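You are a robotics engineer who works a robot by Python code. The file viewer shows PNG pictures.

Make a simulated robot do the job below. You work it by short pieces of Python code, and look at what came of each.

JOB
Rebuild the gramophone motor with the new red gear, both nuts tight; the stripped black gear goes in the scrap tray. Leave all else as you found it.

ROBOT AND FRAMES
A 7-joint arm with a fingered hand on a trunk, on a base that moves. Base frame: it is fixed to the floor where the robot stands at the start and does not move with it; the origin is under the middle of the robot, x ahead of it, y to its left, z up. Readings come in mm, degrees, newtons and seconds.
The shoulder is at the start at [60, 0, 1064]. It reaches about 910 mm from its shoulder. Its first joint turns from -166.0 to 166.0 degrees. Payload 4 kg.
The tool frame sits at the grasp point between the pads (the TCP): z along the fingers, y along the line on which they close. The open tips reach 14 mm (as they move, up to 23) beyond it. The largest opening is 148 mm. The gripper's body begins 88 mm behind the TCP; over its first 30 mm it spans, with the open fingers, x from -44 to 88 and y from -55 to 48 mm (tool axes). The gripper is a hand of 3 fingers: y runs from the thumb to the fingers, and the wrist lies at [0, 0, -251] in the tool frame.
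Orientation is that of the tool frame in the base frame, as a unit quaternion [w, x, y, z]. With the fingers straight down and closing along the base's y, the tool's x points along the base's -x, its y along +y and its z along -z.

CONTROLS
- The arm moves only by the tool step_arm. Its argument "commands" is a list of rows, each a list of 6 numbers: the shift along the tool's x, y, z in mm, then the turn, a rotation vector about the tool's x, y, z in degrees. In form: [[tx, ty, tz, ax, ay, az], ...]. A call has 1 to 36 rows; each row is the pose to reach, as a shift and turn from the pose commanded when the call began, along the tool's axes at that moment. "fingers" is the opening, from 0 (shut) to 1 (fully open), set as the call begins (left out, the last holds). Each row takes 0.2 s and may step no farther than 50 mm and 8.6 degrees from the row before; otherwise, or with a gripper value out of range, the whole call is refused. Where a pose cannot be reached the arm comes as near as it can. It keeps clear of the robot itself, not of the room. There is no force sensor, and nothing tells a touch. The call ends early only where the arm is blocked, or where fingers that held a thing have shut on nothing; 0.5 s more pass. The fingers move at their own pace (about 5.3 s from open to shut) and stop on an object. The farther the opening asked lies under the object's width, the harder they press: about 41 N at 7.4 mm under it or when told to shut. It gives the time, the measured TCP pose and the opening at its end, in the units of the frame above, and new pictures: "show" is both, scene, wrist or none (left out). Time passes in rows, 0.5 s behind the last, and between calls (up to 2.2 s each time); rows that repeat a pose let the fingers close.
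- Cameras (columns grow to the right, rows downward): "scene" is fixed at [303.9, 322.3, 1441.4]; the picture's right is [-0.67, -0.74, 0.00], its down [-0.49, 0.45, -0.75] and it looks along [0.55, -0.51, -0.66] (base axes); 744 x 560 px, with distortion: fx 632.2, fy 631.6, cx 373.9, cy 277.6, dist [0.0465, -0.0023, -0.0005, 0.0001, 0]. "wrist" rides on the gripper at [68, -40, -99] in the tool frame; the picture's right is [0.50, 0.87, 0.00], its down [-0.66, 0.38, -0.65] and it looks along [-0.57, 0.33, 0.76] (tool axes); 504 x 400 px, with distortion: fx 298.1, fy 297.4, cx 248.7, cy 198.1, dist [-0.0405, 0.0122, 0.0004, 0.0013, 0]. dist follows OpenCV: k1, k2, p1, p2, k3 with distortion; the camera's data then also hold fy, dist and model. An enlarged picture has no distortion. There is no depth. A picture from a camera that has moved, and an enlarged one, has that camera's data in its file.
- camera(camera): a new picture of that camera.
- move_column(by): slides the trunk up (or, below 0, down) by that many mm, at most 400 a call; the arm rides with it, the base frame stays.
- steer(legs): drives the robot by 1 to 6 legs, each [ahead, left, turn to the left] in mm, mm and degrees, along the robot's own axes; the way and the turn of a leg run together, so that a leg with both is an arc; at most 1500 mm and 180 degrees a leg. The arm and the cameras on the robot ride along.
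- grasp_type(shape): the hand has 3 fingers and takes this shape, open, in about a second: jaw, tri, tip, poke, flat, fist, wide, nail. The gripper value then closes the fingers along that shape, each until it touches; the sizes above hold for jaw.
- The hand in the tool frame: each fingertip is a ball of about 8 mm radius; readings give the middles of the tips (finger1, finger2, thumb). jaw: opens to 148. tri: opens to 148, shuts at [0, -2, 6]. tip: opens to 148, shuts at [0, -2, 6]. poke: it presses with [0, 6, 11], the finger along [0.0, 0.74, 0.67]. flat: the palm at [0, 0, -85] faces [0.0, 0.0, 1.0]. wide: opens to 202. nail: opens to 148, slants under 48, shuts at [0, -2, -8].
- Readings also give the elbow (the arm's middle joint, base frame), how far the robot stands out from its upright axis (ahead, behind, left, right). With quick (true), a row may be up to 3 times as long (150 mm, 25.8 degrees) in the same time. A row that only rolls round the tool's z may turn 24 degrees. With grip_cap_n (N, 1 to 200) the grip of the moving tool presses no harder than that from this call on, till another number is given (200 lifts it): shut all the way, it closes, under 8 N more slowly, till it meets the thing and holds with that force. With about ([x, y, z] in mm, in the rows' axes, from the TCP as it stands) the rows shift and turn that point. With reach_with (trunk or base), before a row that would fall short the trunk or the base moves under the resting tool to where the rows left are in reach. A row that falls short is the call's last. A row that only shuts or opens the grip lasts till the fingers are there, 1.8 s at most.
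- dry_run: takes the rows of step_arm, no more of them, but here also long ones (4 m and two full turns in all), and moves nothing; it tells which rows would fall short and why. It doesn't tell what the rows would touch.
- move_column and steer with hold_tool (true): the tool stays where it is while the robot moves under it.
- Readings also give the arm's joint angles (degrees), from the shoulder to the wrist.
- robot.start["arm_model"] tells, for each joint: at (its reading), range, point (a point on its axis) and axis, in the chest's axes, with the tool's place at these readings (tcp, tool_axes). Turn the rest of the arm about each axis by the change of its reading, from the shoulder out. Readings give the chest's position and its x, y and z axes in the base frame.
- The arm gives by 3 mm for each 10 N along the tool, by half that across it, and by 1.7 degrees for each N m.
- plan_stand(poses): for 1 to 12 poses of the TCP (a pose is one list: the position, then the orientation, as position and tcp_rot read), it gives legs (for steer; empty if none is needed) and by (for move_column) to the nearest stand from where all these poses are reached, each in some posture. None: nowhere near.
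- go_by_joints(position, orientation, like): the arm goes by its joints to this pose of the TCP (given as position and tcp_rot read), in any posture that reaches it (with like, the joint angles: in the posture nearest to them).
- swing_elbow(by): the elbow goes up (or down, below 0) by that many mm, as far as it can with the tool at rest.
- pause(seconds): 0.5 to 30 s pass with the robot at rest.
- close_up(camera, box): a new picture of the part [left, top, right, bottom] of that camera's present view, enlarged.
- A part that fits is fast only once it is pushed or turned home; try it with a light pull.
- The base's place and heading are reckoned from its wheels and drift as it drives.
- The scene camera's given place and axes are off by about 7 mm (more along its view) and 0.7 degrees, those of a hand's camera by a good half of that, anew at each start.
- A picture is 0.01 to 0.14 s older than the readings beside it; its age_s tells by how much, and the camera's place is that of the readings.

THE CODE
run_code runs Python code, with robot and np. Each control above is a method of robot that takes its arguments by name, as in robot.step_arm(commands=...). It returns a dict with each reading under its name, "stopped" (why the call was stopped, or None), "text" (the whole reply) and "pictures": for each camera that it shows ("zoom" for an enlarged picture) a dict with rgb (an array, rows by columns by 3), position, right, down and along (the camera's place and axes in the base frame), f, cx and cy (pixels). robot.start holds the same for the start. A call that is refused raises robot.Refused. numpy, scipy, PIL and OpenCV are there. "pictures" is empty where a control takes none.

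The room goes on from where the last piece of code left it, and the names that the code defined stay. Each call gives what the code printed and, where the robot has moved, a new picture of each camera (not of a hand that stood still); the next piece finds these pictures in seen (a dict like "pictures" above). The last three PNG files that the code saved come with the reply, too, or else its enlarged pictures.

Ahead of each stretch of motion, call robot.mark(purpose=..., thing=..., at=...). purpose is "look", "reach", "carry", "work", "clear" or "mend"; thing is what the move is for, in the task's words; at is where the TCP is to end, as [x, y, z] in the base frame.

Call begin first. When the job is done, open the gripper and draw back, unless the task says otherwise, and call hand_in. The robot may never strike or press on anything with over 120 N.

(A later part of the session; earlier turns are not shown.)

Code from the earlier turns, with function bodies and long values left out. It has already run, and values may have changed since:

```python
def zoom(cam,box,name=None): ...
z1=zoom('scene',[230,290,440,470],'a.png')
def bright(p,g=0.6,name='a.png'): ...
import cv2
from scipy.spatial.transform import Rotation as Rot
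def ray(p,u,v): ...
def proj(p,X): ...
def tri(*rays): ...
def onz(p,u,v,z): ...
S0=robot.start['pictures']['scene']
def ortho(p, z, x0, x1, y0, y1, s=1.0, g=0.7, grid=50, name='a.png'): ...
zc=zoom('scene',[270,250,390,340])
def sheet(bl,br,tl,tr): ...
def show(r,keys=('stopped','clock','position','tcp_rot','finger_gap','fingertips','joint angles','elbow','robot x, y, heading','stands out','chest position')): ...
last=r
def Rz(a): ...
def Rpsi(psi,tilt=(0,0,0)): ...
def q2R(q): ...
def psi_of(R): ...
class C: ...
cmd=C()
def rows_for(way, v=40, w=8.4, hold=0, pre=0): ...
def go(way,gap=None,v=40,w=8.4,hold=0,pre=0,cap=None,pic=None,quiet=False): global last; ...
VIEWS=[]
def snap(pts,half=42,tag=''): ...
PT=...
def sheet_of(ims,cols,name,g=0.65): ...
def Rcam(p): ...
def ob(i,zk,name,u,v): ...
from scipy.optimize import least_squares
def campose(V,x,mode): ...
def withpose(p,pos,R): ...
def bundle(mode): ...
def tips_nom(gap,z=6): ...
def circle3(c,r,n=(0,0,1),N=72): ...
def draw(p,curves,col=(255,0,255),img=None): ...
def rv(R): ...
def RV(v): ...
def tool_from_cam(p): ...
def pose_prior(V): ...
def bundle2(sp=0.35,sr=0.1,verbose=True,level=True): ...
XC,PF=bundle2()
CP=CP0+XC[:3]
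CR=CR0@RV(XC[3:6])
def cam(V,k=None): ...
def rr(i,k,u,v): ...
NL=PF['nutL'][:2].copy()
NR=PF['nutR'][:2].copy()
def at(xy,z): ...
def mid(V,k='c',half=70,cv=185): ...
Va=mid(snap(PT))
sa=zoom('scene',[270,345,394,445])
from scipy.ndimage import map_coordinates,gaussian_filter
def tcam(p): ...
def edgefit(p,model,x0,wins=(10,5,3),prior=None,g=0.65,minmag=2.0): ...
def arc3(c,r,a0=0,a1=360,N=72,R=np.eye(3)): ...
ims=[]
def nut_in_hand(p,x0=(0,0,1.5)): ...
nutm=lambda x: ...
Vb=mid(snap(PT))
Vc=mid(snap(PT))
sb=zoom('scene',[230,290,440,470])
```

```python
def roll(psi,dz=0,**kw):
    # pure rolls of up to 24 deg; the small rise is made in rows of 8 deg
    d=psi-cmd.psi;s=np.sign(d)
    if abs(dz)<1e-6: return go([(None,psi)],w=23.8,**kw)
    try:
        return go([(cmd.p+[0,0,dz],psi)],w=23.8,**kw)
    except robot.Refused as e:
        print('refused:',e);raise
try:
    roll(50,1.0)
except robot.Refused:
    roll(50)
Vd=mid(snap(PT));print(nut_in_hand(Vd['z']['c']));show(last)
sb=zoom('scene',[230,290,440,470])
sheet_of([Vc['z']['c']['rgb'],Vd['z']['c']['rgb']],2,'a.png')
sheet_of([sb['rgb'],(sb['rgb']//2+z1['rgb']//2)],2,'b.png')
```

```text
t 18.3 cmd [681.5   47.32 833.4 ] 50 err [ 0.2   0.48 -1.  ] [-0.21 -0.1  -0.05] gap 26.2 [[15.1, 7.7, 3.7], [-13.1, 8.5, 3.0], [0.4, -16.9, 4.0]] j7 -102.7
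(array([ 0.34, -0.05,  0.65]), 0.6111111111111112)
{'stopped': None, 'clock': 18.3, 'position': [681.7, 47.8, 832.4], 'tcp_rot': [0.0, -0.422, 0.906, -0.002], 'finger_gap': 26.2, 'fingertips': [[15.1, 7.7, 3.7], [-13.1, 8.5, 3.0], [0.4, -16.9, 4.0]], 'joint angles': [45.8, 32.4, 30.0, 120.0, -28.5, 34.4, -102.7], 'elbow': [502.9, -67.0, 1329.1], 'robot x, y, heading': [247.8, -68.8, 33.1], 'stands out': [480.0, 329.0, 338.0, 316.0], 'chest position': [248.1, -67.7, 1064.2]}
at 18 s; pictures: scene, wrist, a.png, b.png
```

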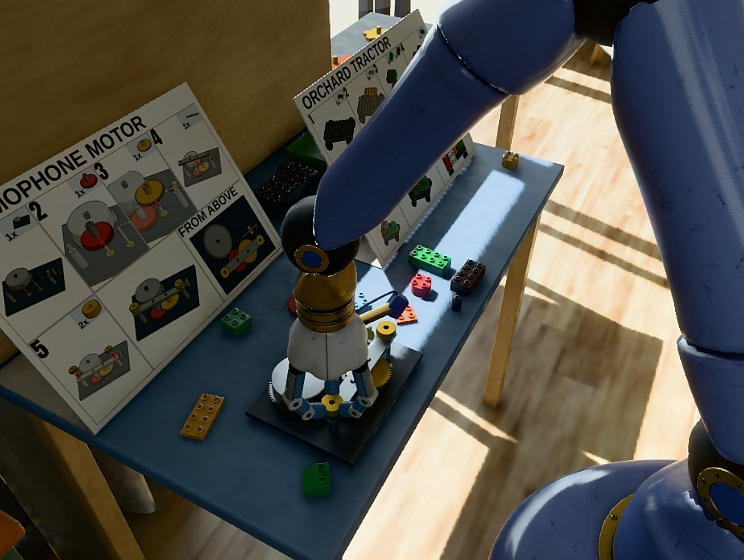

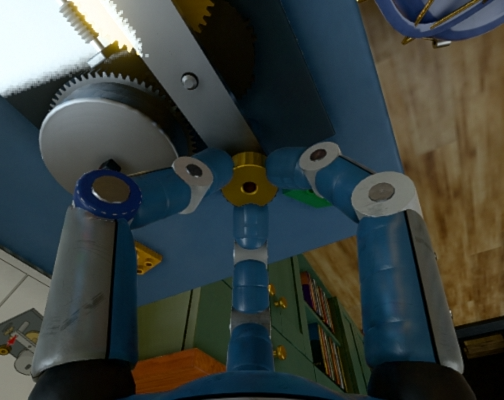

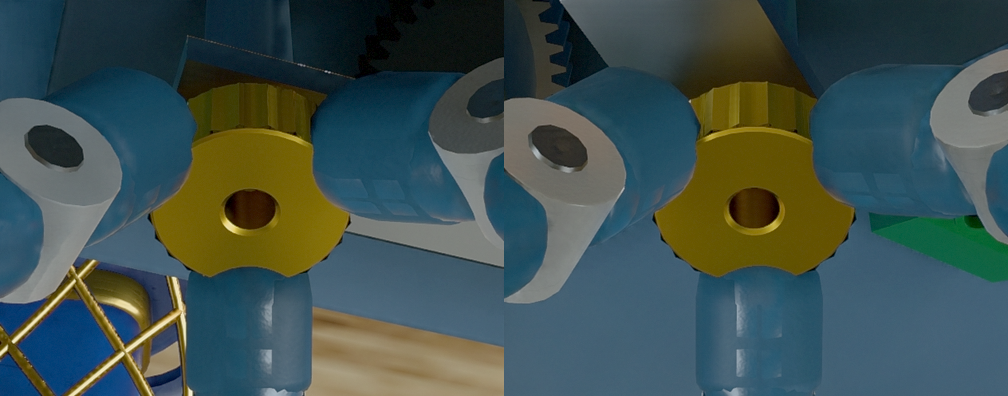

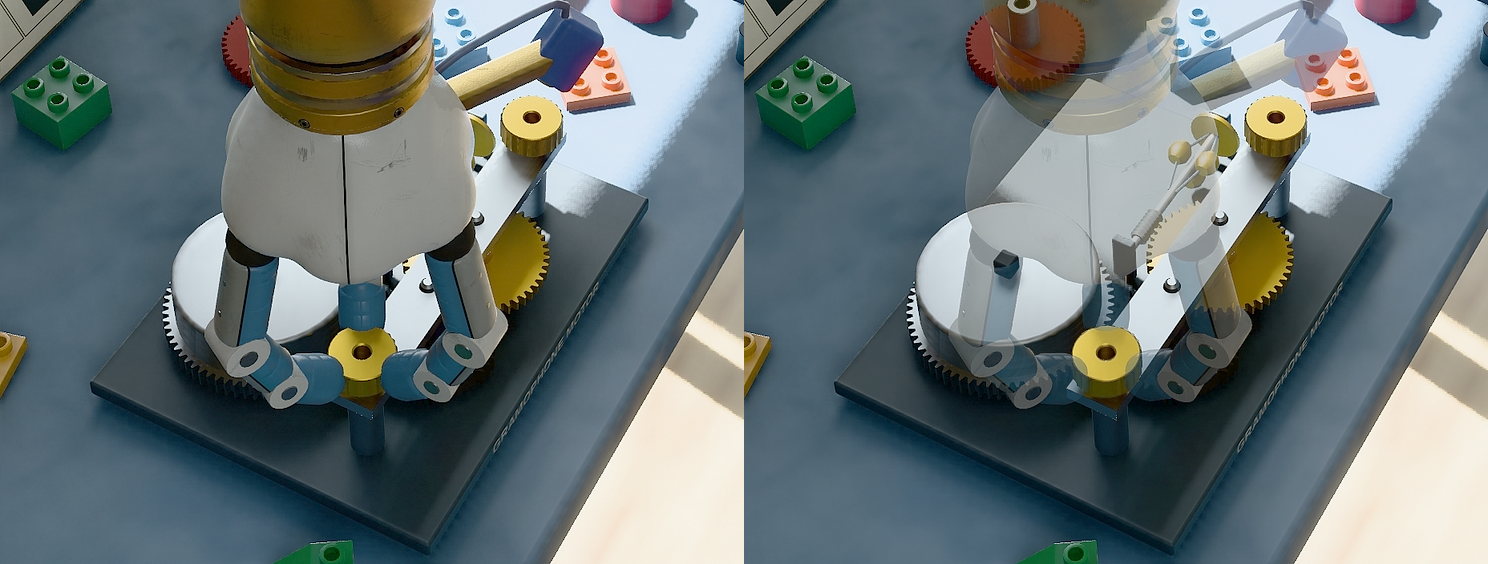

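```python
def centre_px(p,u,v,z,rs):
    X=onz(p,u,v,z);m=lambda x:[arc3([x[0],x[1],z],r*x[2]) for r in rs]
    x,sc=edgefit(p,m,[X[0],X[1],1],(3,2));return proj(p,[x[0],x[1],z])[0],x[2],sc
SO={'nutL':centre_px(z1,361,353,831,(12.4,3.83)),'nutR':centre_px(z1,531,117,831,(12.4,3.83))}
print(SO)
sobs=[(z1,SO['nutL'][0],PT['nutL']),(z1,SO['nutR'][0],PT['nutR']),(z1,(428.5,282.5),PT['pinB']),(z1,(475.5,215.5),PT['pinY'])]
SP0=S0['position'];SR0=Rot.from_matrix(Rcam(S0)).as_matrix()
def f(x):
    out=[]
    for p,uv,X in sobs: out+=list((proj(withpose(p,SP0+x[:3],SR0@RV(x[3:])),X)[0]-uv)/1.0)
    return out+list(x[:3]/6)+list(x[3:]/0.5)
s=least_squares(f,np.zeros(6));print(s.x,s.fun[:8]);SP=SP0+s.x[:3];SR=SR0@RV(s.x[3:])
def scam(p): return withpose(p,SP,SR)
def nut_z(p,xy,z0=831):
    best=None
    for dz in (0,1,2,-1):
        m=lambda x:[arc3([xy[0],xy[1],x[0]],12.4),arc3([xy[0],xy[1],x[0]],3.83)]
        x,sc=edgefit(scam(p),m,[z0+dz],(3,2))
        if best is None or sc>best[1]: best=(float(x[0]),sc)
    return best
print(nut_z(z1,NL),nut_z(sb,NL),nut_z(z1,NR),nut_z(sb,NR))
SBOX=[298,318,422,412]
sc6=zoom('scene',[280,330,404,424]);print(nut_z(sc6,NL))
a=z1['rgb'][310:420,305:415];b=sb['rgb'][310:420,305:415]
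sheet_of([cv2.resize(x,None,fx=6,fy=6,interpolation=cv2.INTER_CUBIC) for x in(a,b)],2,'a.png')
```

```text
{'nutL': (array([361.75, 352.28]), np.float64(1.0293447886907923), 0.8819444444444444), 'nutR': (array([531.47, 116.71]), np.float64(1.026770170397976), 0.8611111111111112)}
[ 5.17 -4.83 -5.92 -0.27 -0.13  0.36] [ 0.49  0.18 -0.03  1.54 -0.64 -0.84  0.16 -0.82]
(831.1085623584571, 0.8611111111111112) (831.8252432076256, 0.4375) (831.8948545206988, 0.8125) (831.8831468026915, 0.826388888888889)
(831.5350214372453, 0.5208333333333334)
at 18 s; pictures: a.png
```

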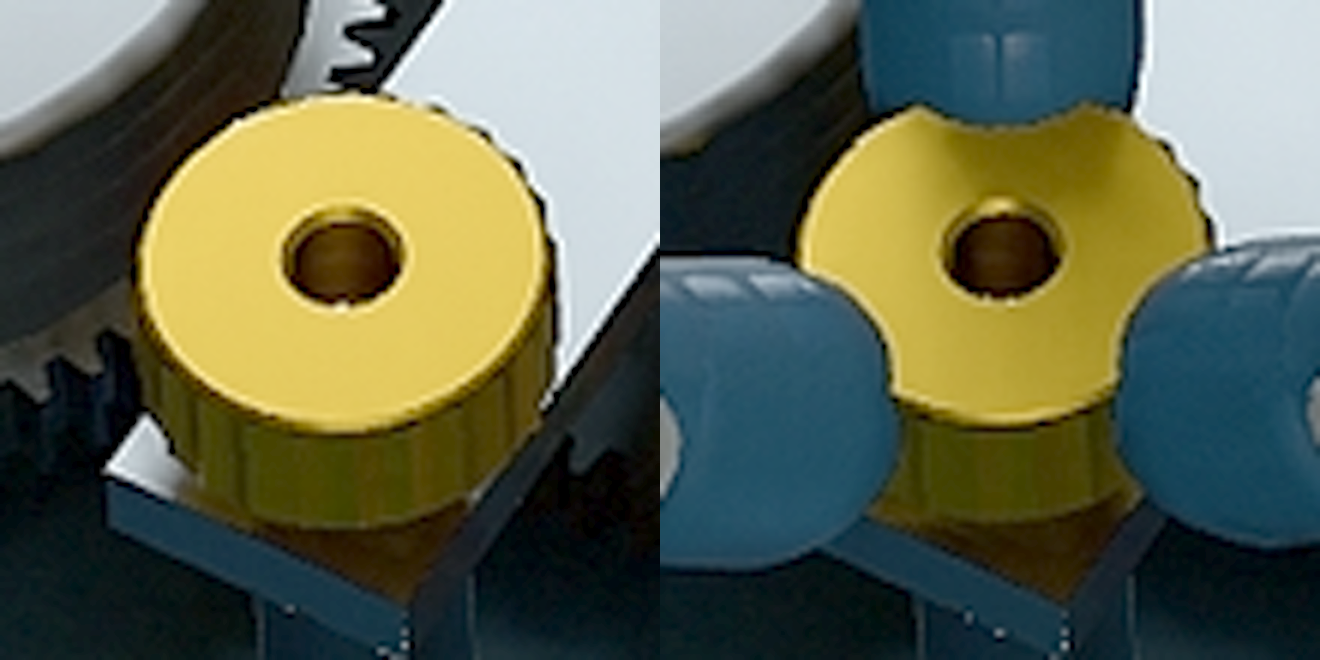

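```python
A0,A1=-248,109
def hole_z(xy,z0,box):
    p=zoom('scene',box);best=None
    for dz in (0,1,2,-1,3):
        m=lambda x:[arc3([xy[0],xy[1],x[0]],3.95),arc3([xy[0],xy[1],x[0]],12.5,N=48)]
        x,sc=edgefit(scam(p),m,[z0+dz],(3,2))
        if best is None or sc>best[1]: best=(round(float(x[0]),2),round(sc,2))
    u,v=proj(scam(p),at(xy,826))[0].astype(int)
    return best,p['rgb'][max(v-100,0):v+100,max(u-100,0):u+100]
BL=[280,350,404,444];BR=[325,285,449,379]
CROPS=[hole_z(NL,831.7,BL)[1]]
def unscrew(xy,ztop,box,rise=2.2):
    go([(at(xy,ztop+1.3),A0)],gap=35,w=23.8,pre=1)
    go([(at(xy,ztop+1.3+rise),A1)],gap=21,w=23.8,pre=1)
    V=mid(snap({}));h=nut_in_hand(V['z']['c']);b,c=hole_z(xy,ztop+1,box);CROPS.append(c)
    print('   in hand',h,'nut top',b)
    return b[0]
robot.mark(purpose='work',thing='left nut',at=at(NL,835))
zt=unscrew(NL,831.7,BL)
def crops(n=6): sheet_of([cv2.resize(c,None,fx=2.5,fy=2.5,interpolation=cv2.INTER_CUBIC) for c in CROPS[-n:]],3,'a.png')
crops()
```

```text
t 23.0 cmd [681.5   47.32 833.  ] -248 err [-0.3   0.08 -0.3 ] [-0.19  0.13  0.02] gap 35.5 [[21.4, 12.5, 6.3], [-21.8, 11.7, 5.4], [-0.6, -25.7, 6.5]] j7 135.3
t 27.5 cmd [681.5   47.32 835.2 ] 109 err [ 0.6   0.18 -1.6 ] [-0.07 -0.09  0.22] gap 25.1 [[15.1, 8.2, 4.8], [-13.9, 9.3, 4.1], [0.1, -18.3, 4.1]] j7 -151.7
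   in hand (array([0.37, 0.12, 1.68]), 0.7847222222222221) nut top (831.41, 0.15)
at 28 s; pictures: scene, wrist, a.png
```

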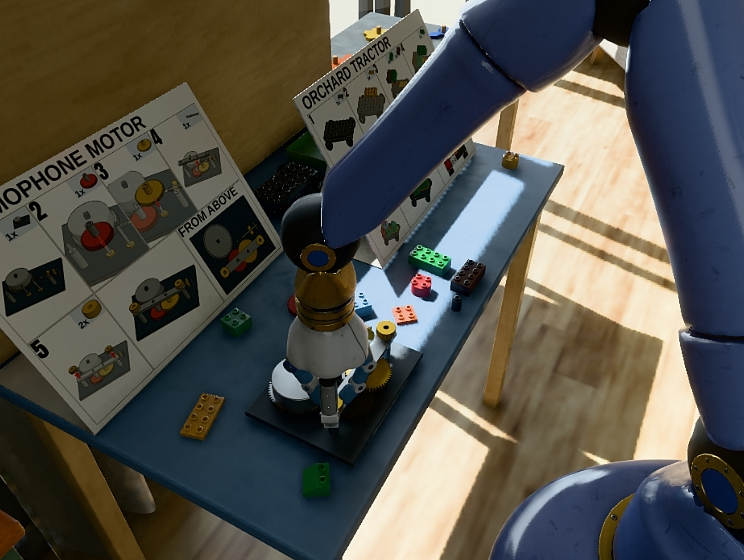

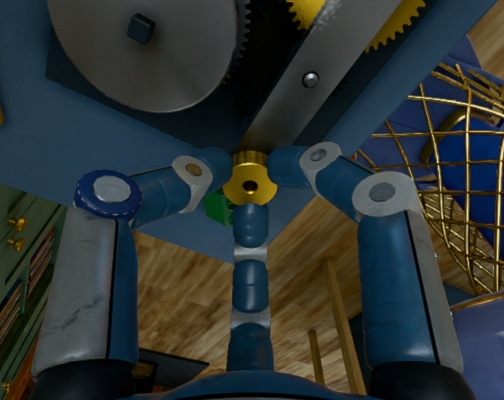

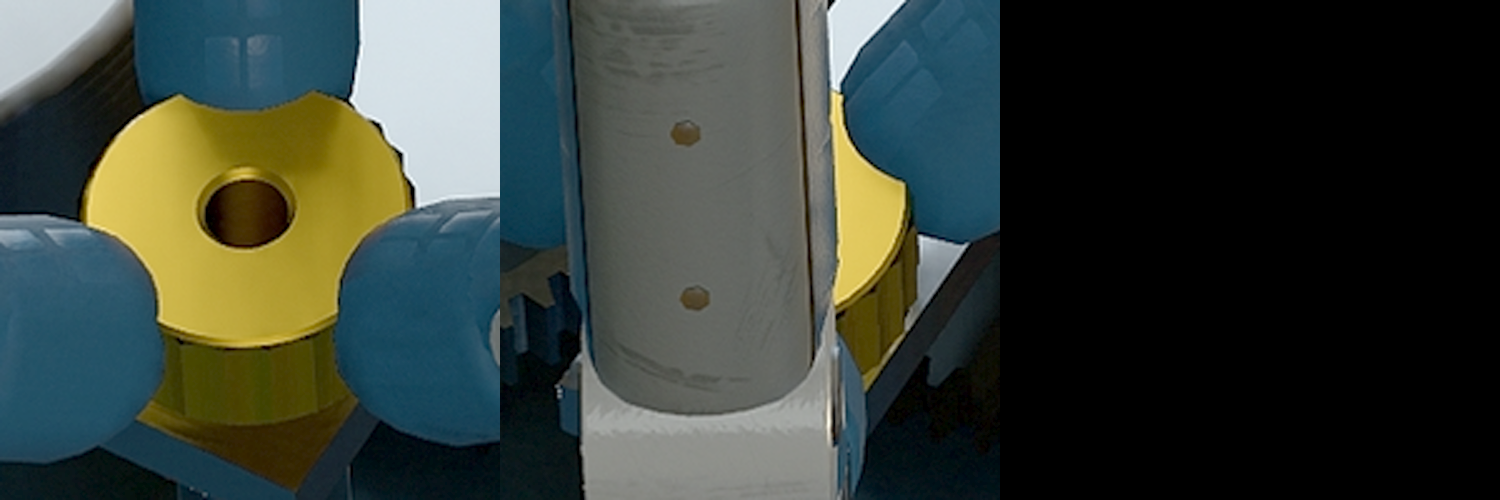

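```python
ZB=816.7
def pin_px(V,name,key=None):
    key=key or name
    q=cam(V,key);X=PT[name];best=None
    m=lambda x:[arc3([x[0],x[1],ZB],3.65),arc3([x[0],x[1],X[2]],1.6,N=36)]
    for dx in(-1,0,1):
        for dy in(-1,0,1):
            x,sc=edgefit(q,m,[X[0]+dx,X[1]+dy],(7,4,3))
            if best is None or sc>best[1]: best=(x,sc)
    x,sc=best;return proj(q,at(x,ZB))[0],sc,draw(q,m(x))
def nut_height(V,xy,pin):
    h,sc=nut_in_hand(V['z']['c']);uv,sc2,im=pin_px(V,pin);P,R=pose_prior(V)
    d=(h-CP)/np.linalg.norm(h-CP)
    def f(x):
        q=withpose(V['z'][pin],x[:3]+R@CP,R@CR);e=R.T@(np.array(at(xy,x[3]))-x[:3])-h
        return list((proj(q,at(PT[pin],ZB))[0]-uv)/1.5)+list((e-d*(e@d))/0.08)+[e@d/0.4]+list((x[:3]-P)/[0.4,0.4,0.7])
    s=least_squares(f,[*P,P[2]-1.5]);print('   nut top %.2f  tcp'%s.x[3],s.x[:3],'in hand',h,round(sc,2),round(sc2,2),'cost %.1f'%(2*s.cost));return s.x[3],im
Ve=mid(snap({'pinB':PT['pinB']}))
ims=[nut_height(V,NL,'pinB')[1] for V in(Va,Vb,Vd,Ve)]
sheet_of(ims+[Vb['z']['c']['rgb'],Ve['z']['c']['rgb']],3,'a.png')
```

```text
nut top 830.65  tcp [680.98  46.94 832.55] in hand [-0.   -0.66  1.79] 0.9 0.47 cost 3.8
   nut top 830.87  tcp [681.69  46.99 832.56] in hand [-0.03 -0.08  1.3 ] 0.72 0.52 cost 6.2
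   nut top 831.36  tcp [681.69  47.06 832.62] in hand [ 0.34 -0.05  0.65] 0.61 0.39 cost 12.1
   nut top 832.73  tcp [681.75  47.3  834.94] in hand [0.42 0.09 1.61] 0.76 0.37 cost 14.8
at 28 s; pictures: a.png
```

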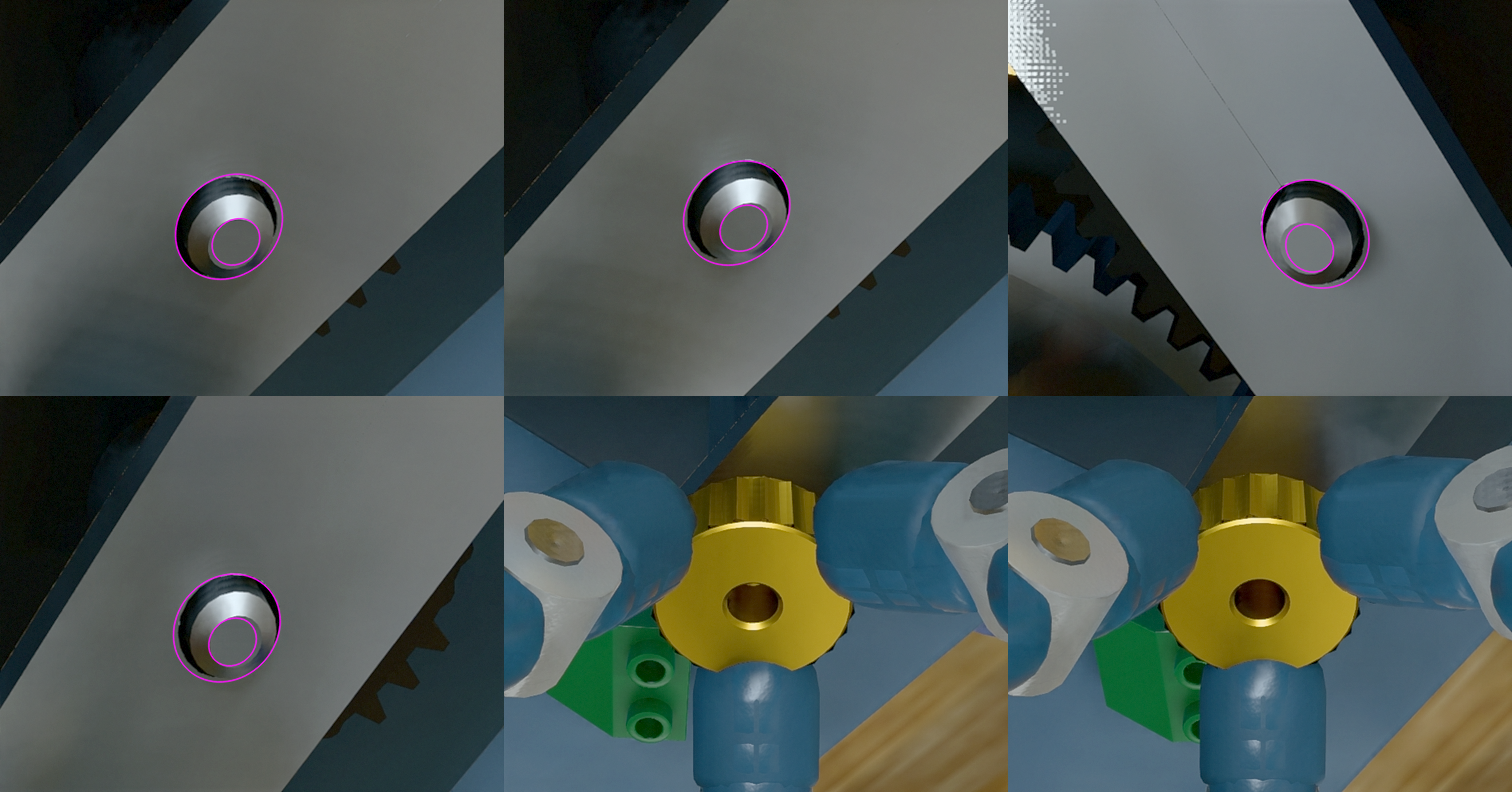

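```python
def pin_px(V,name,key=None):
    key=key or name
    q=cam(V,key);X=PT[name];best=None
    m=lambda x:[arc3([x[0],x[1],ZB],3.5),arc3([x[0],x[1],X[2]],1.62,N=36)]
    for dx in(-1,0,1):
        for dy in(-1,0,1):
            x,sc=edgefit(q,m,[X[0]+dx,X[1]+dy],(7,4,3))
            if best is None or sc>best[1]: best=(x,sc)
    x,sc=best;return proj(q,at(x,ZB))[0],sc,draw(q,m(x))
def unscrew(xy,ztop,box,pin,rise=2.8):
    go([(at(xy,ztop+0.8),A0)],gap=35,w=23.8,pre=1,quiet=True)
    go([(at(xy,ztop+0.8+rise),A1)],gap=21,w=23.8,pre=1)
    V=mid(snap({pin:PT[pin]}));z,im=nut_height(V,xy,pin);b,c=hole_z(xy,ztop+1,box);CROPS.append(c)
    return z
zt=unscrew(NL,832.6,BL,'pinB');crops()
```

```text
t 35.9 cmd [681.5   47.32 836.2 ] 109 err [ 0.7   0.28 -2.2 ] [-0.09  0.07  0.22] gap 24.0 [[15.8, 9.3, 4.9], [-15.2, 8.9, 5.1], [-0.4, -17.8, 4.8]] j7 -152.1
   nut top 834.07  tcp [681.74  47.33 835.6 ] in hand [0.22 0.21 1.24] 0.78 0.69 cost 11.5
at 36 s; pictures: scene, wrist, a.png
```

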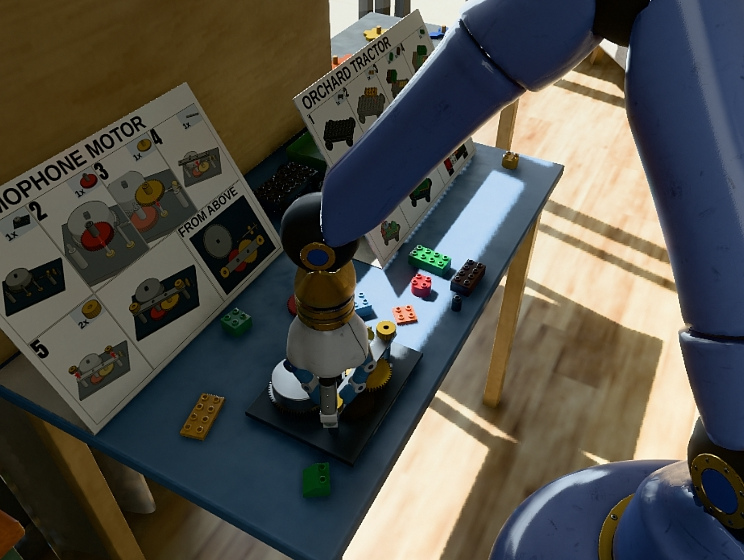

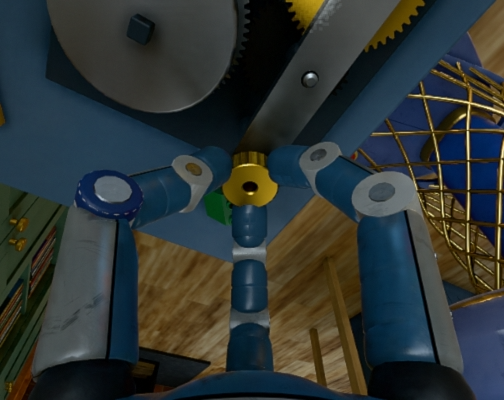

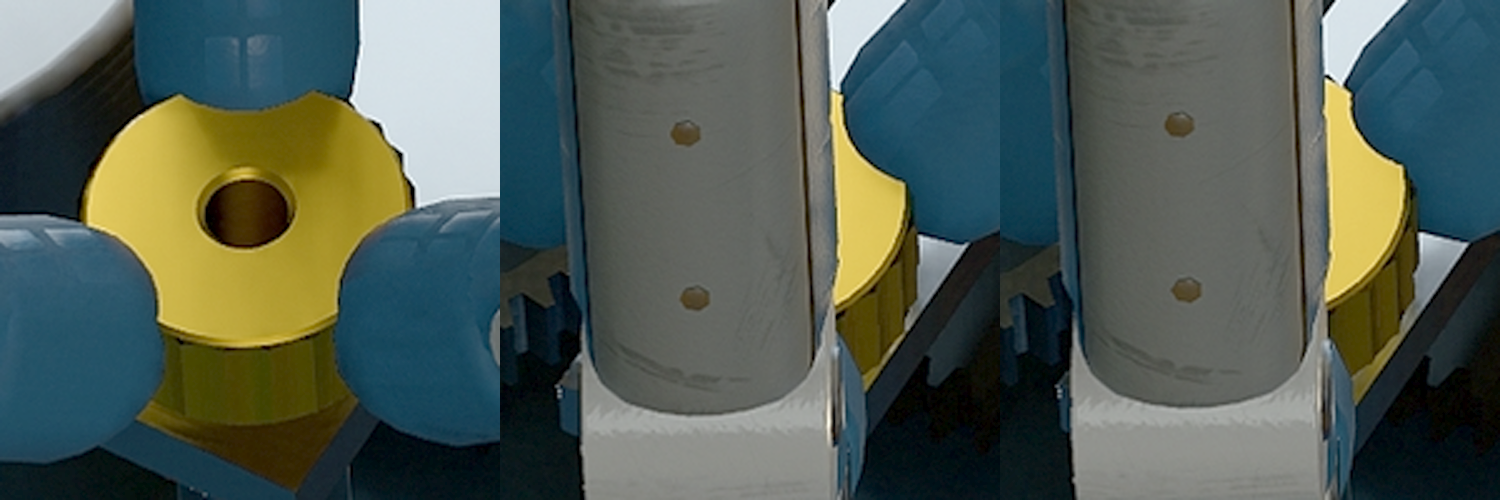

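```python
Vf=VIEWS[-1]
sheet_of([Ve['z']['c']['rgb'],Vf['z']['c']['rgb'],Ve['z']['pinB']['rgb'],Vf['z']['pinB']['rgb']],2,'a.png')
for V in(Vb,Vc,Vd,Ve,Vf): print(V['meas']-V['p'],tool_from_cam(V['full'])[0]-V['p'])
for V in (Ve,Vf):
    uv=pin_px(V,'pinB')[0];q=withpose(V['z']['pinB'],V['p']+V['R']@CP,V['R']@CR);print(onz(q,*uv,ZB))
sheet_of([cv2.resize(c[20:180,110:200],None,fx=6,fy=6,interpolation=cv2.INTER_CUBIC) for c in CROPS[-2:]],2,'b.png')
```

```text
[-1.   -0.32  0.7 ] [ 0.7  -1.62 -1.39]
[-0.5  -0.32  0.8 ] [ 0.88 -1.13 -0.48]
[ 0.2   0.48 -1.  ] [-0.9  -0.46 -2.21]
[ 0.6   0.18 -1.6 ] [ 0.27 -0.33 -1.97]
[ 0.7   0.28 -2.2 ] [-1.39  0.26 -2.17]
[697.15   1.21 816.7 ]
[697.04   1.38 816.7 ]
at 36 s; pictures: a.png, b.png
```

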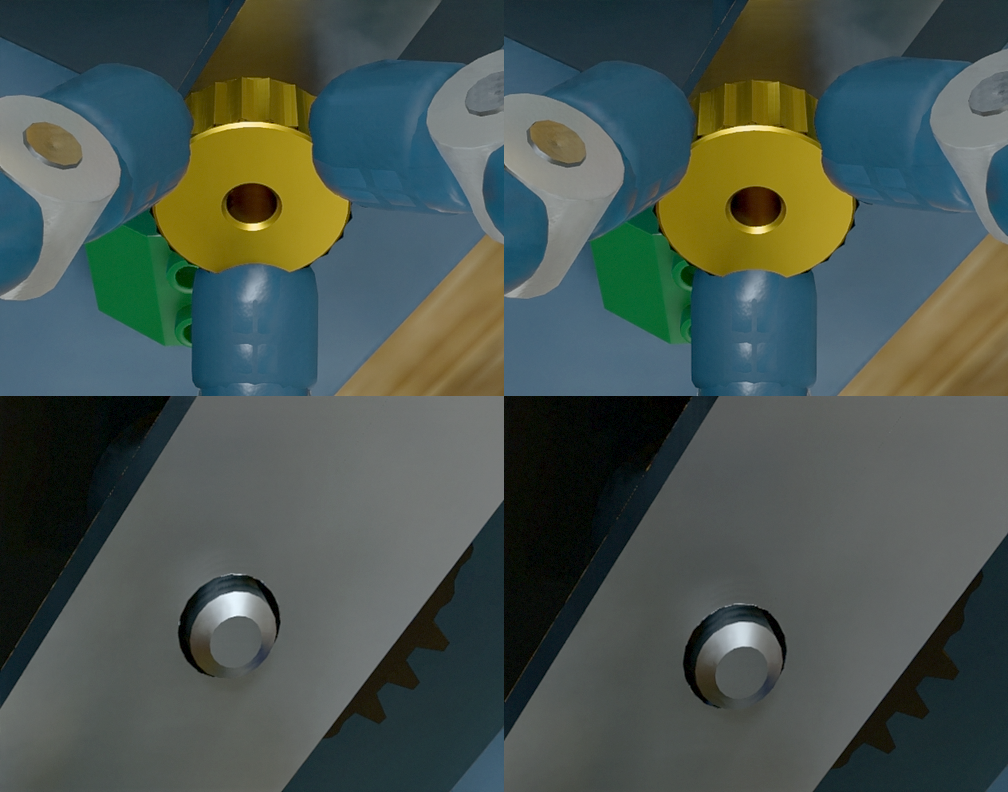

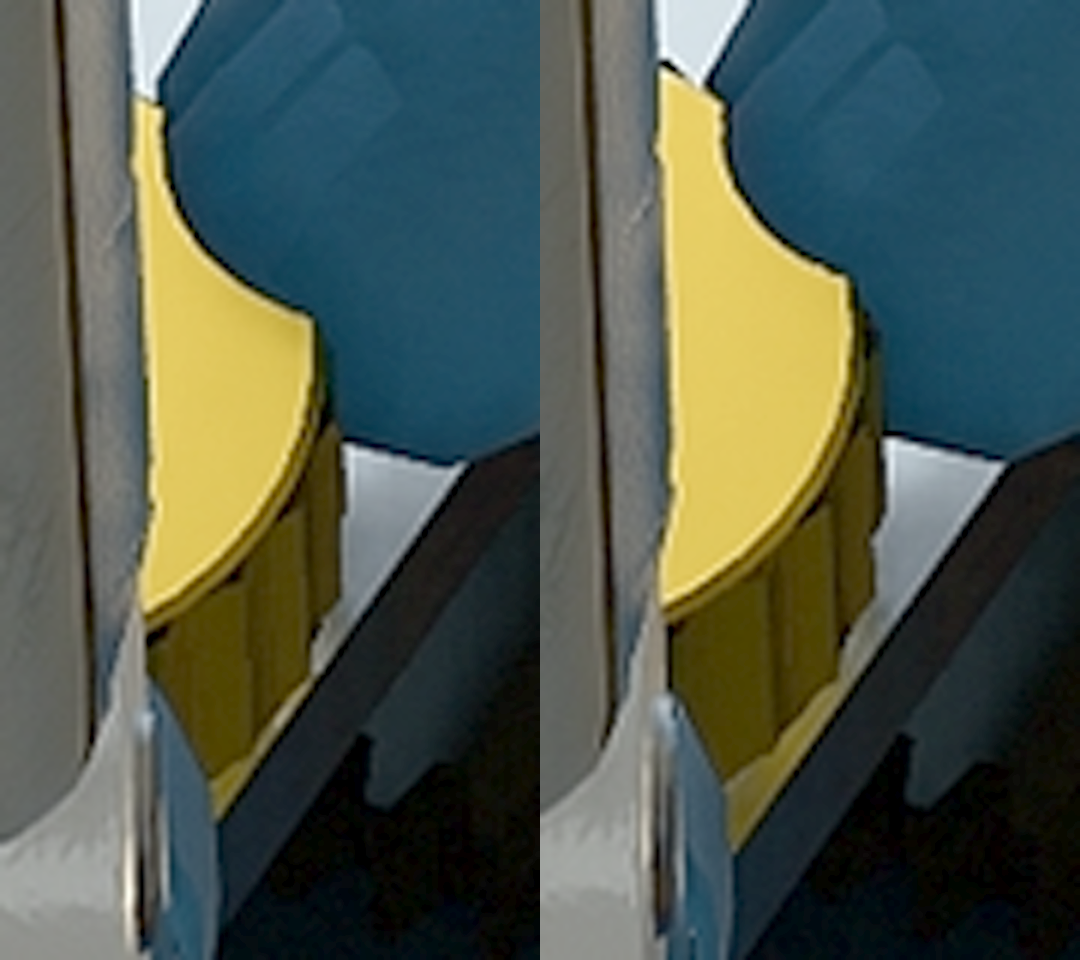

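```python
def edge_row(c,cols=range(143,156)):
    out=[]
    for x in cols:
        col=c[:,x].astype(float);y=col[:,0]-col[:,2]*0.3
        ok=np.where((col[:,0]>170)&(col[:,0]-col[:,2]>60))[0]
        if len(ok)==0: continue
        j=ok.max();a,b=col[j,0],col[j+1,0];out.append(j+np.clip((a-170)/max(a-b,1),0,1))
    return np.mean(out) if out else np.nan
zt=unscrew(NL,833.9,BL,'pinB',rise=3.2);crops()
print([round(edge_row(c)/3.0,2) for c in CROPS])
```

```text
t 44.3 cmd [681.5   47.32 837.9 ] 109 err [ 1.1  -0.42 -2.8 ] [ 0.03 -0.16  0.22] gap 24.7 [[15.2, 9.3, 5.2], [-14.6, 9.5, 3.6], [0.1, -17.8, 4.8]] j7 -151.7
   nut top 834.93  tcp [681.84  47.22 836.9 ] in hand [0.1  0.26 1.65] 0.76 0.71 cost 9.9
[nan, np.float64(36.18), np.float64(35.1), np.float64(34.0)]
at 44 s; pictures: scene, wrist, a.png
```

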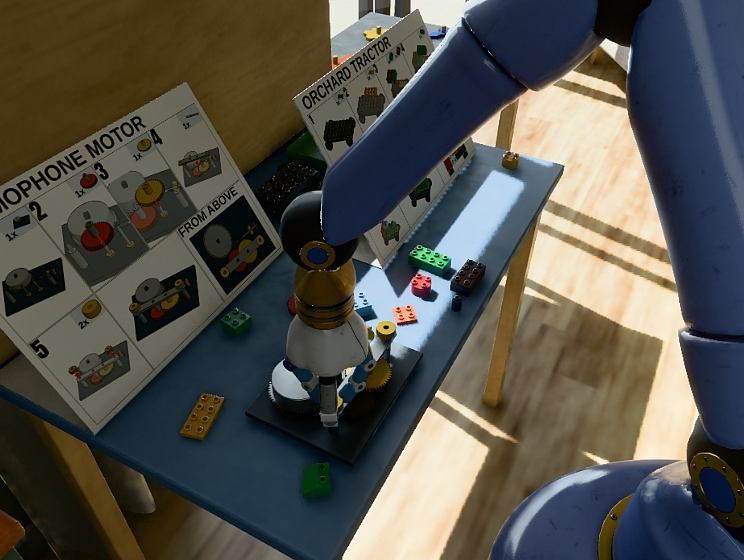

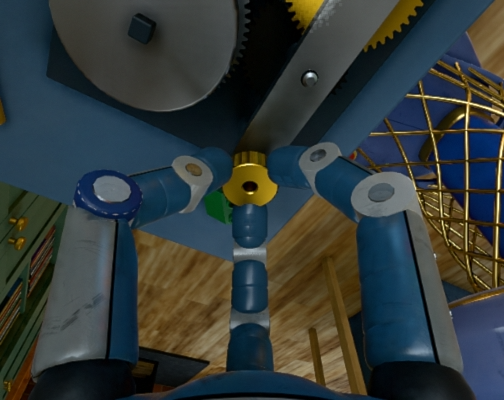

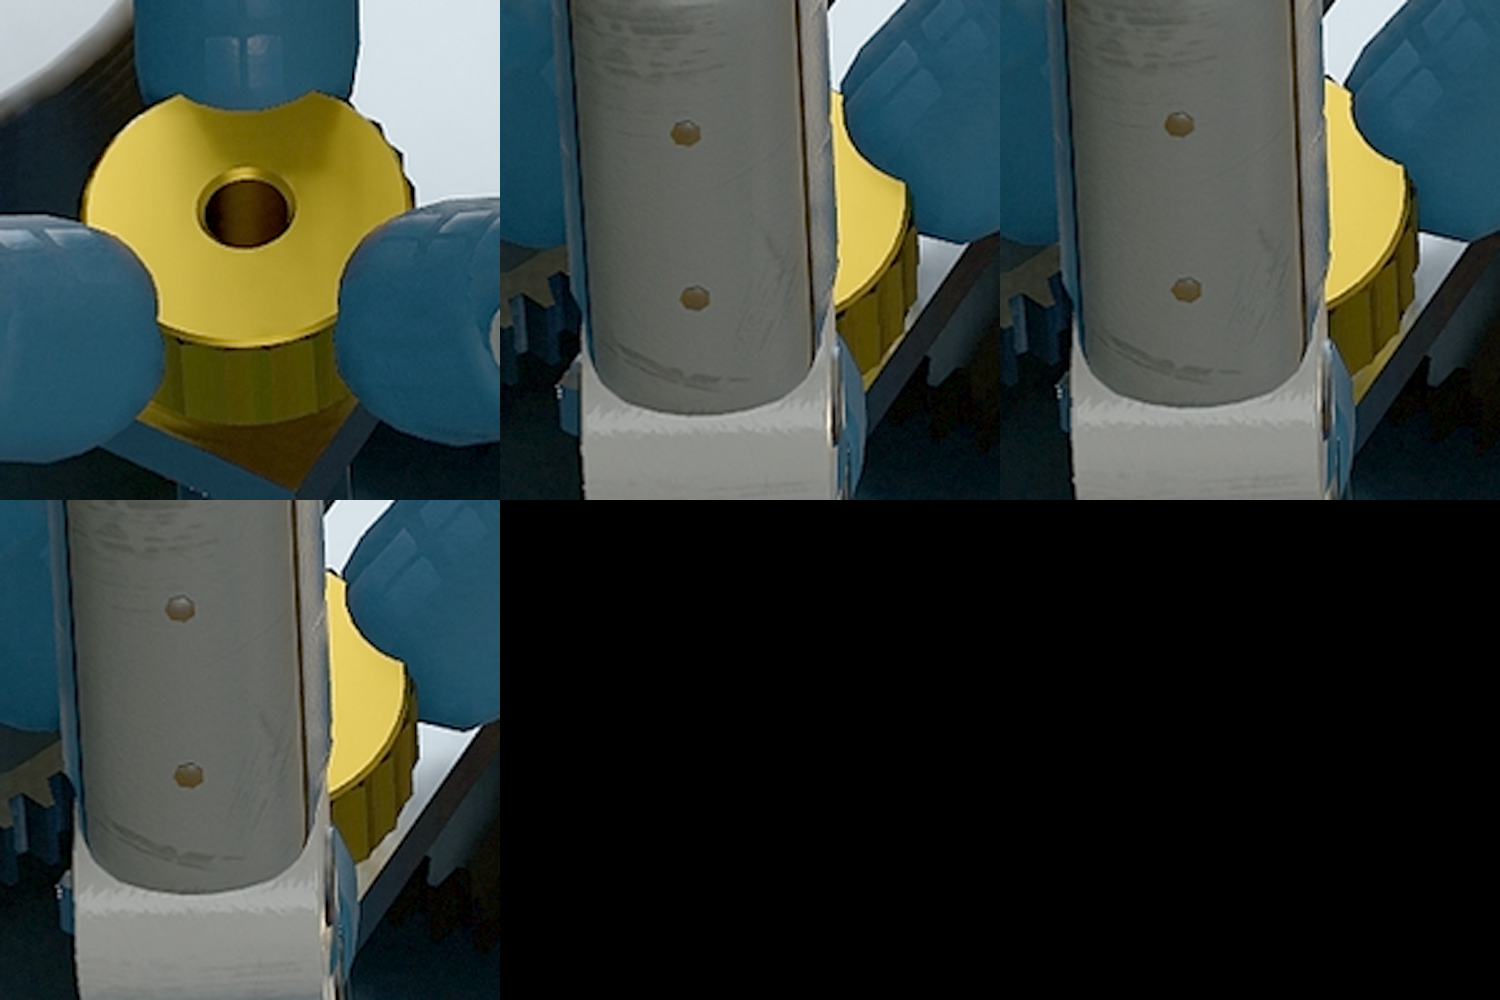

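```python
ztop=834.8;turns=3.79
for i in range(4):
    e0=edge_row(CROPS[-1])/3
    unscrew(NL,ztop,BL,'pinB',rise=3.2);ztop+=1;turns+=357/360
    d=e0-edge_row(CROPS[-1])/3;print('turns',round(turns,2),'rise',d)
    if not(0.75<d<1.45): break
crops(3)
```

```text
t 52.7 cmd [681.5   47.32 838.8 ] 109 err [0.5  0.78 0.  ] [-0.29 -0.21  0.28] gap 25.3 [[14.7, 8.6, 4.7], [-13.9, 8.9, 4.2], [-0.1, -17.2, 5.4]] j7 -151.9
   nut top 838.85  tcp [681.87  47.35 839.65] in hand [ 0.65  0.18 -0.01] 0.78 0.73 cost 31.3
turns 4.78 rise 3.8323625179032383
at 53 s; pictures: scene, wrist, a.png
```

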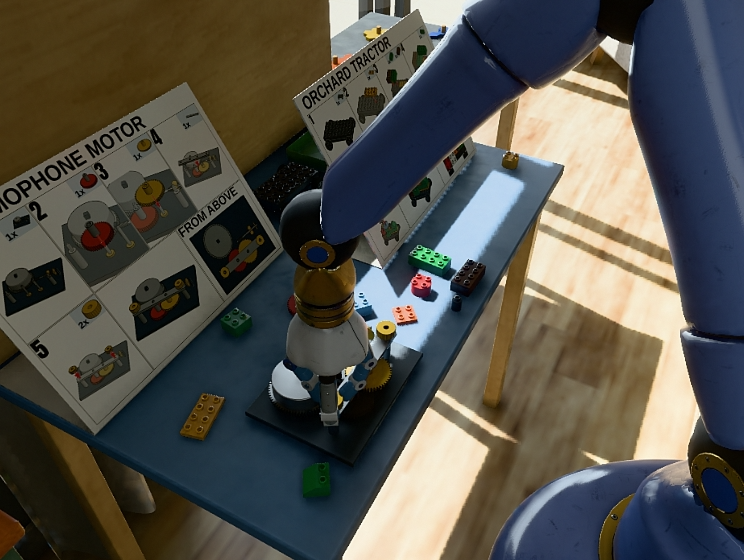

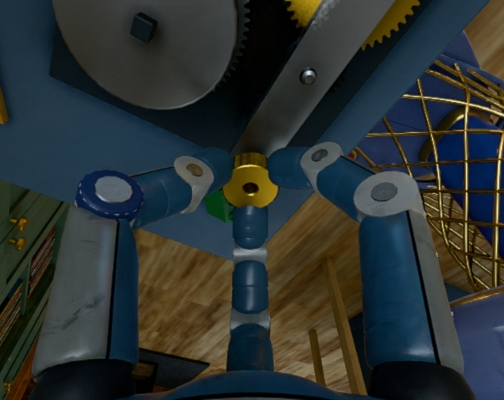

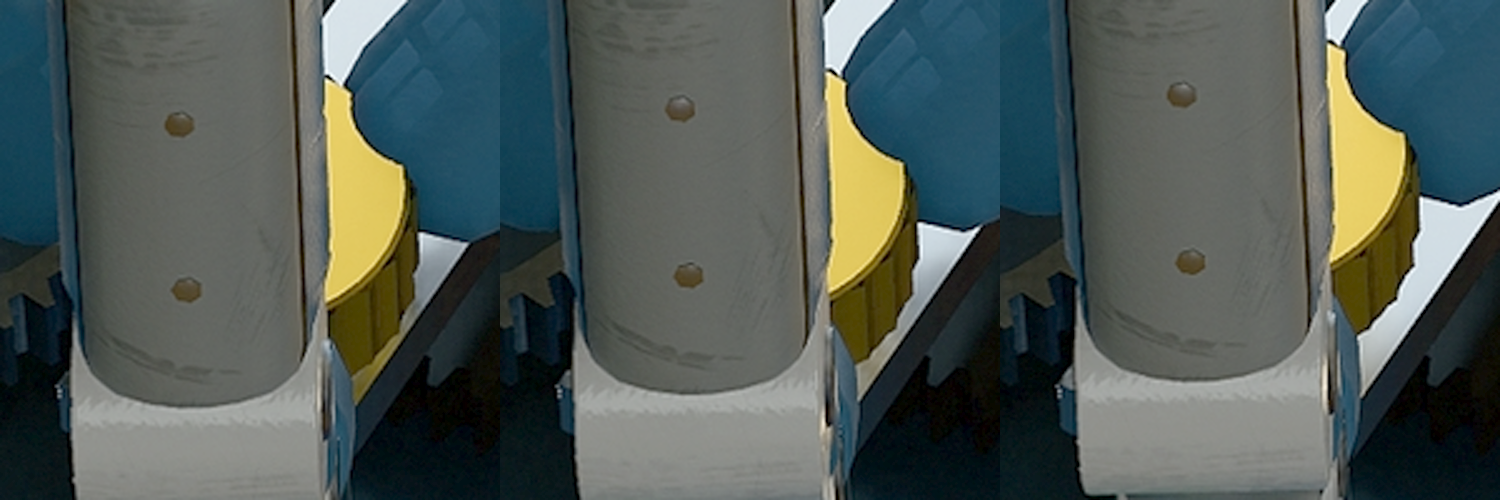

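```python
print('bracket top',tri(rr(0,'pinB',68,296),ray(scam(z1),379,241)))
print('red top',tri(rr(1,'red',775,585.5),ray(scam(zc),219,257)))
print('grey plate top corner',tri(rr(1,'red',644,537),ray(scam(zc),341,237)),tri(rr(1,'red',527,538),ray(scam(zc),440,187)))
print('grey plate bottom corner',tri(rr(1,'red',648,519),ray(scam(zc),342,255)),tri(rr(1,'red',531,520),ray(scam(zc),441,204)))
print('sq top',tri(rr(0,'sq',284,240),rr(1,'sq',771,206),ray(scam(z1),261,258)))
g1=zoom('wrist',[165,175,249,242]);g2=zoom('scene',[280,420,404,514]);g3=zoom('wrist',[15,40,99,107]);g4=zoom('scene',[170,370,294,464])
Vg=VIEWS[-1]
sheet_of([g1['rgb'],g3['rgb']],2,'a.png',0.5);sheet_of([g2['rgb'],g4['rgb']],2,'b.png',0.5)
```

```text
bracket top (array([742.33, -10.08, 795.88]), [0.04, 0.04])
red top (array([892.59, -72.78, 787.64]), [1.21, 1.21])
grey plate top corner (array([ 901.39, -115.95,  761.21]), [1.21, 1.21]) (array([ 901.32, -148.71,  758.78]), [0.83, 0.83])
grey plate bottom corner (array([ 902.99, -117.13,  753.33]), [1.03, 1.03]) (array([ 903.98, -151.01,  749.87]), [0.62, 0.62])
sq top (array([755.04,  39.82, 813.47]), [0.17, 0.93, 0.79])
at 53 s; pictures: a.png, b.png
```

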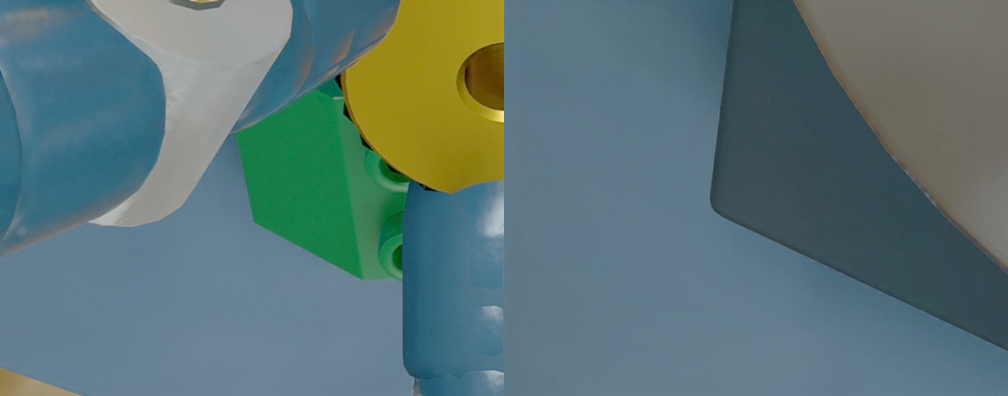

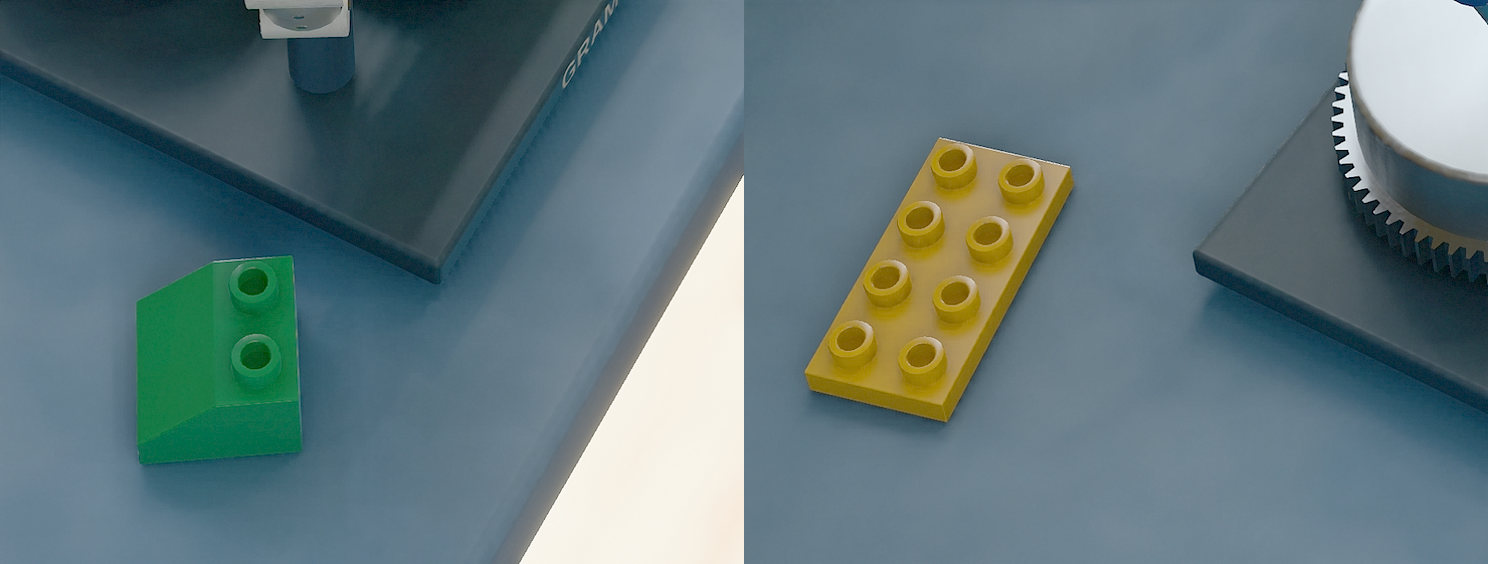

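```python
print('stud',tri(ray(cam(Va,'nutL'),602-504,302),ray(scam(g2),254,282)))
print('stud',tri(ray(cam(Va,'c'),144,272),ray(scam(g2),254,282)),tri(ray(cam(Va,'c'),146,331),ray(scam(g2),256,355)))
print('slope top',tri(ray(cam(Va,'c'),107,337),ray(scam(g2),216,408)),tri(ray(cam(Vg,g1),361,277),ray(scam(g2),216,408)))
print('slope top2',tri(ray(cam(VIEWS[4],'nutL'),666-504,756-396),ray(scam(g2),292,256)),tri(ray(cam(VIEWS[4],'nutL'),556-504,749-396),ray(scam(g2),214,262)))
print('plate rear-left',tri(ray(cam(Vg,g3),712-504,208),ray(scam(g4),1195-744,252)))
print('plate front-left',tri(rr(4,'nutL',920,746),ray(scam(g2),440,266)))
```

```text
stud (array([648.36,  92.08, 781.78]), [0.36, 0.36])
stud (array([647.72,  92.61, 783.12]), [0.27, 0.27]) (array([634.95, 102.02, 783.43]), [0.62, 0.62])
slope top (array([634.05, 113.12, 778.48]), [0.43, 0.43]) (array([633.51, 113.41, 779.48]), [0.48, 0.48])
slope top2 (array([648.82,  82.37, 779.8 ]), [0.32, 0.32]) (array([658.04,  94.35, 779.85]), [0.4, 0.4])
plate rear-left (array([777.82, 111.85, 775.2 ]), [0.98, 0.98])
plate front-left (array([629.19,  56.98, 773.13]), [3.74, 3.74])
at 53 s; pictures: none, as the robot has not moved
```

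```python
TH=19.07;nv=np.array([np.cos(np.radians(TH)),np.sin(np.radians(TH))]);ev=np.array([nv[1],-nv[0]])
def ne(n,e): return n*nv+e*ev
PA=ne(834.9,193);PB=ne(813.1,274)
robot.mark(purpose='carry',thing='left nut',at=at(PA,775))
go([(at(NL,852),None,8),(at(NL+[12,4],862),104,20),(at(PA-[25,8],852),58,30),(at(PA,825),49,25),(at(PA,795),49,20)])
Vh=mid(snap({'yp':[815,150,769],'g2':[917,30,782]}));h,sc=nut_in_hand(Vh['z']['c']);print(h,sc)
sh=zoom('scene',[170,300,320,440])
sheet_of([z['rgb'] for z in Vh['z'].values()],3,'a.png');bright(sh,0.6,'b.png')
```

```text
t 55.8 cmd [852.14  90.37 795.  ] 49 err [-0.14 -1.47  0.  ] [-0.1  -0.05  0.13] gap 25.8 [[14.5, 8.3, 3.8], [-14.6, 8.6, 4.4], [0.2, -18.5, 4.7]] j7 -109.0
[ 0.91 -0.75 -0.52] 0.513888888888889
at 56 s; pictures: scene, wrist, a.png, b.png
```

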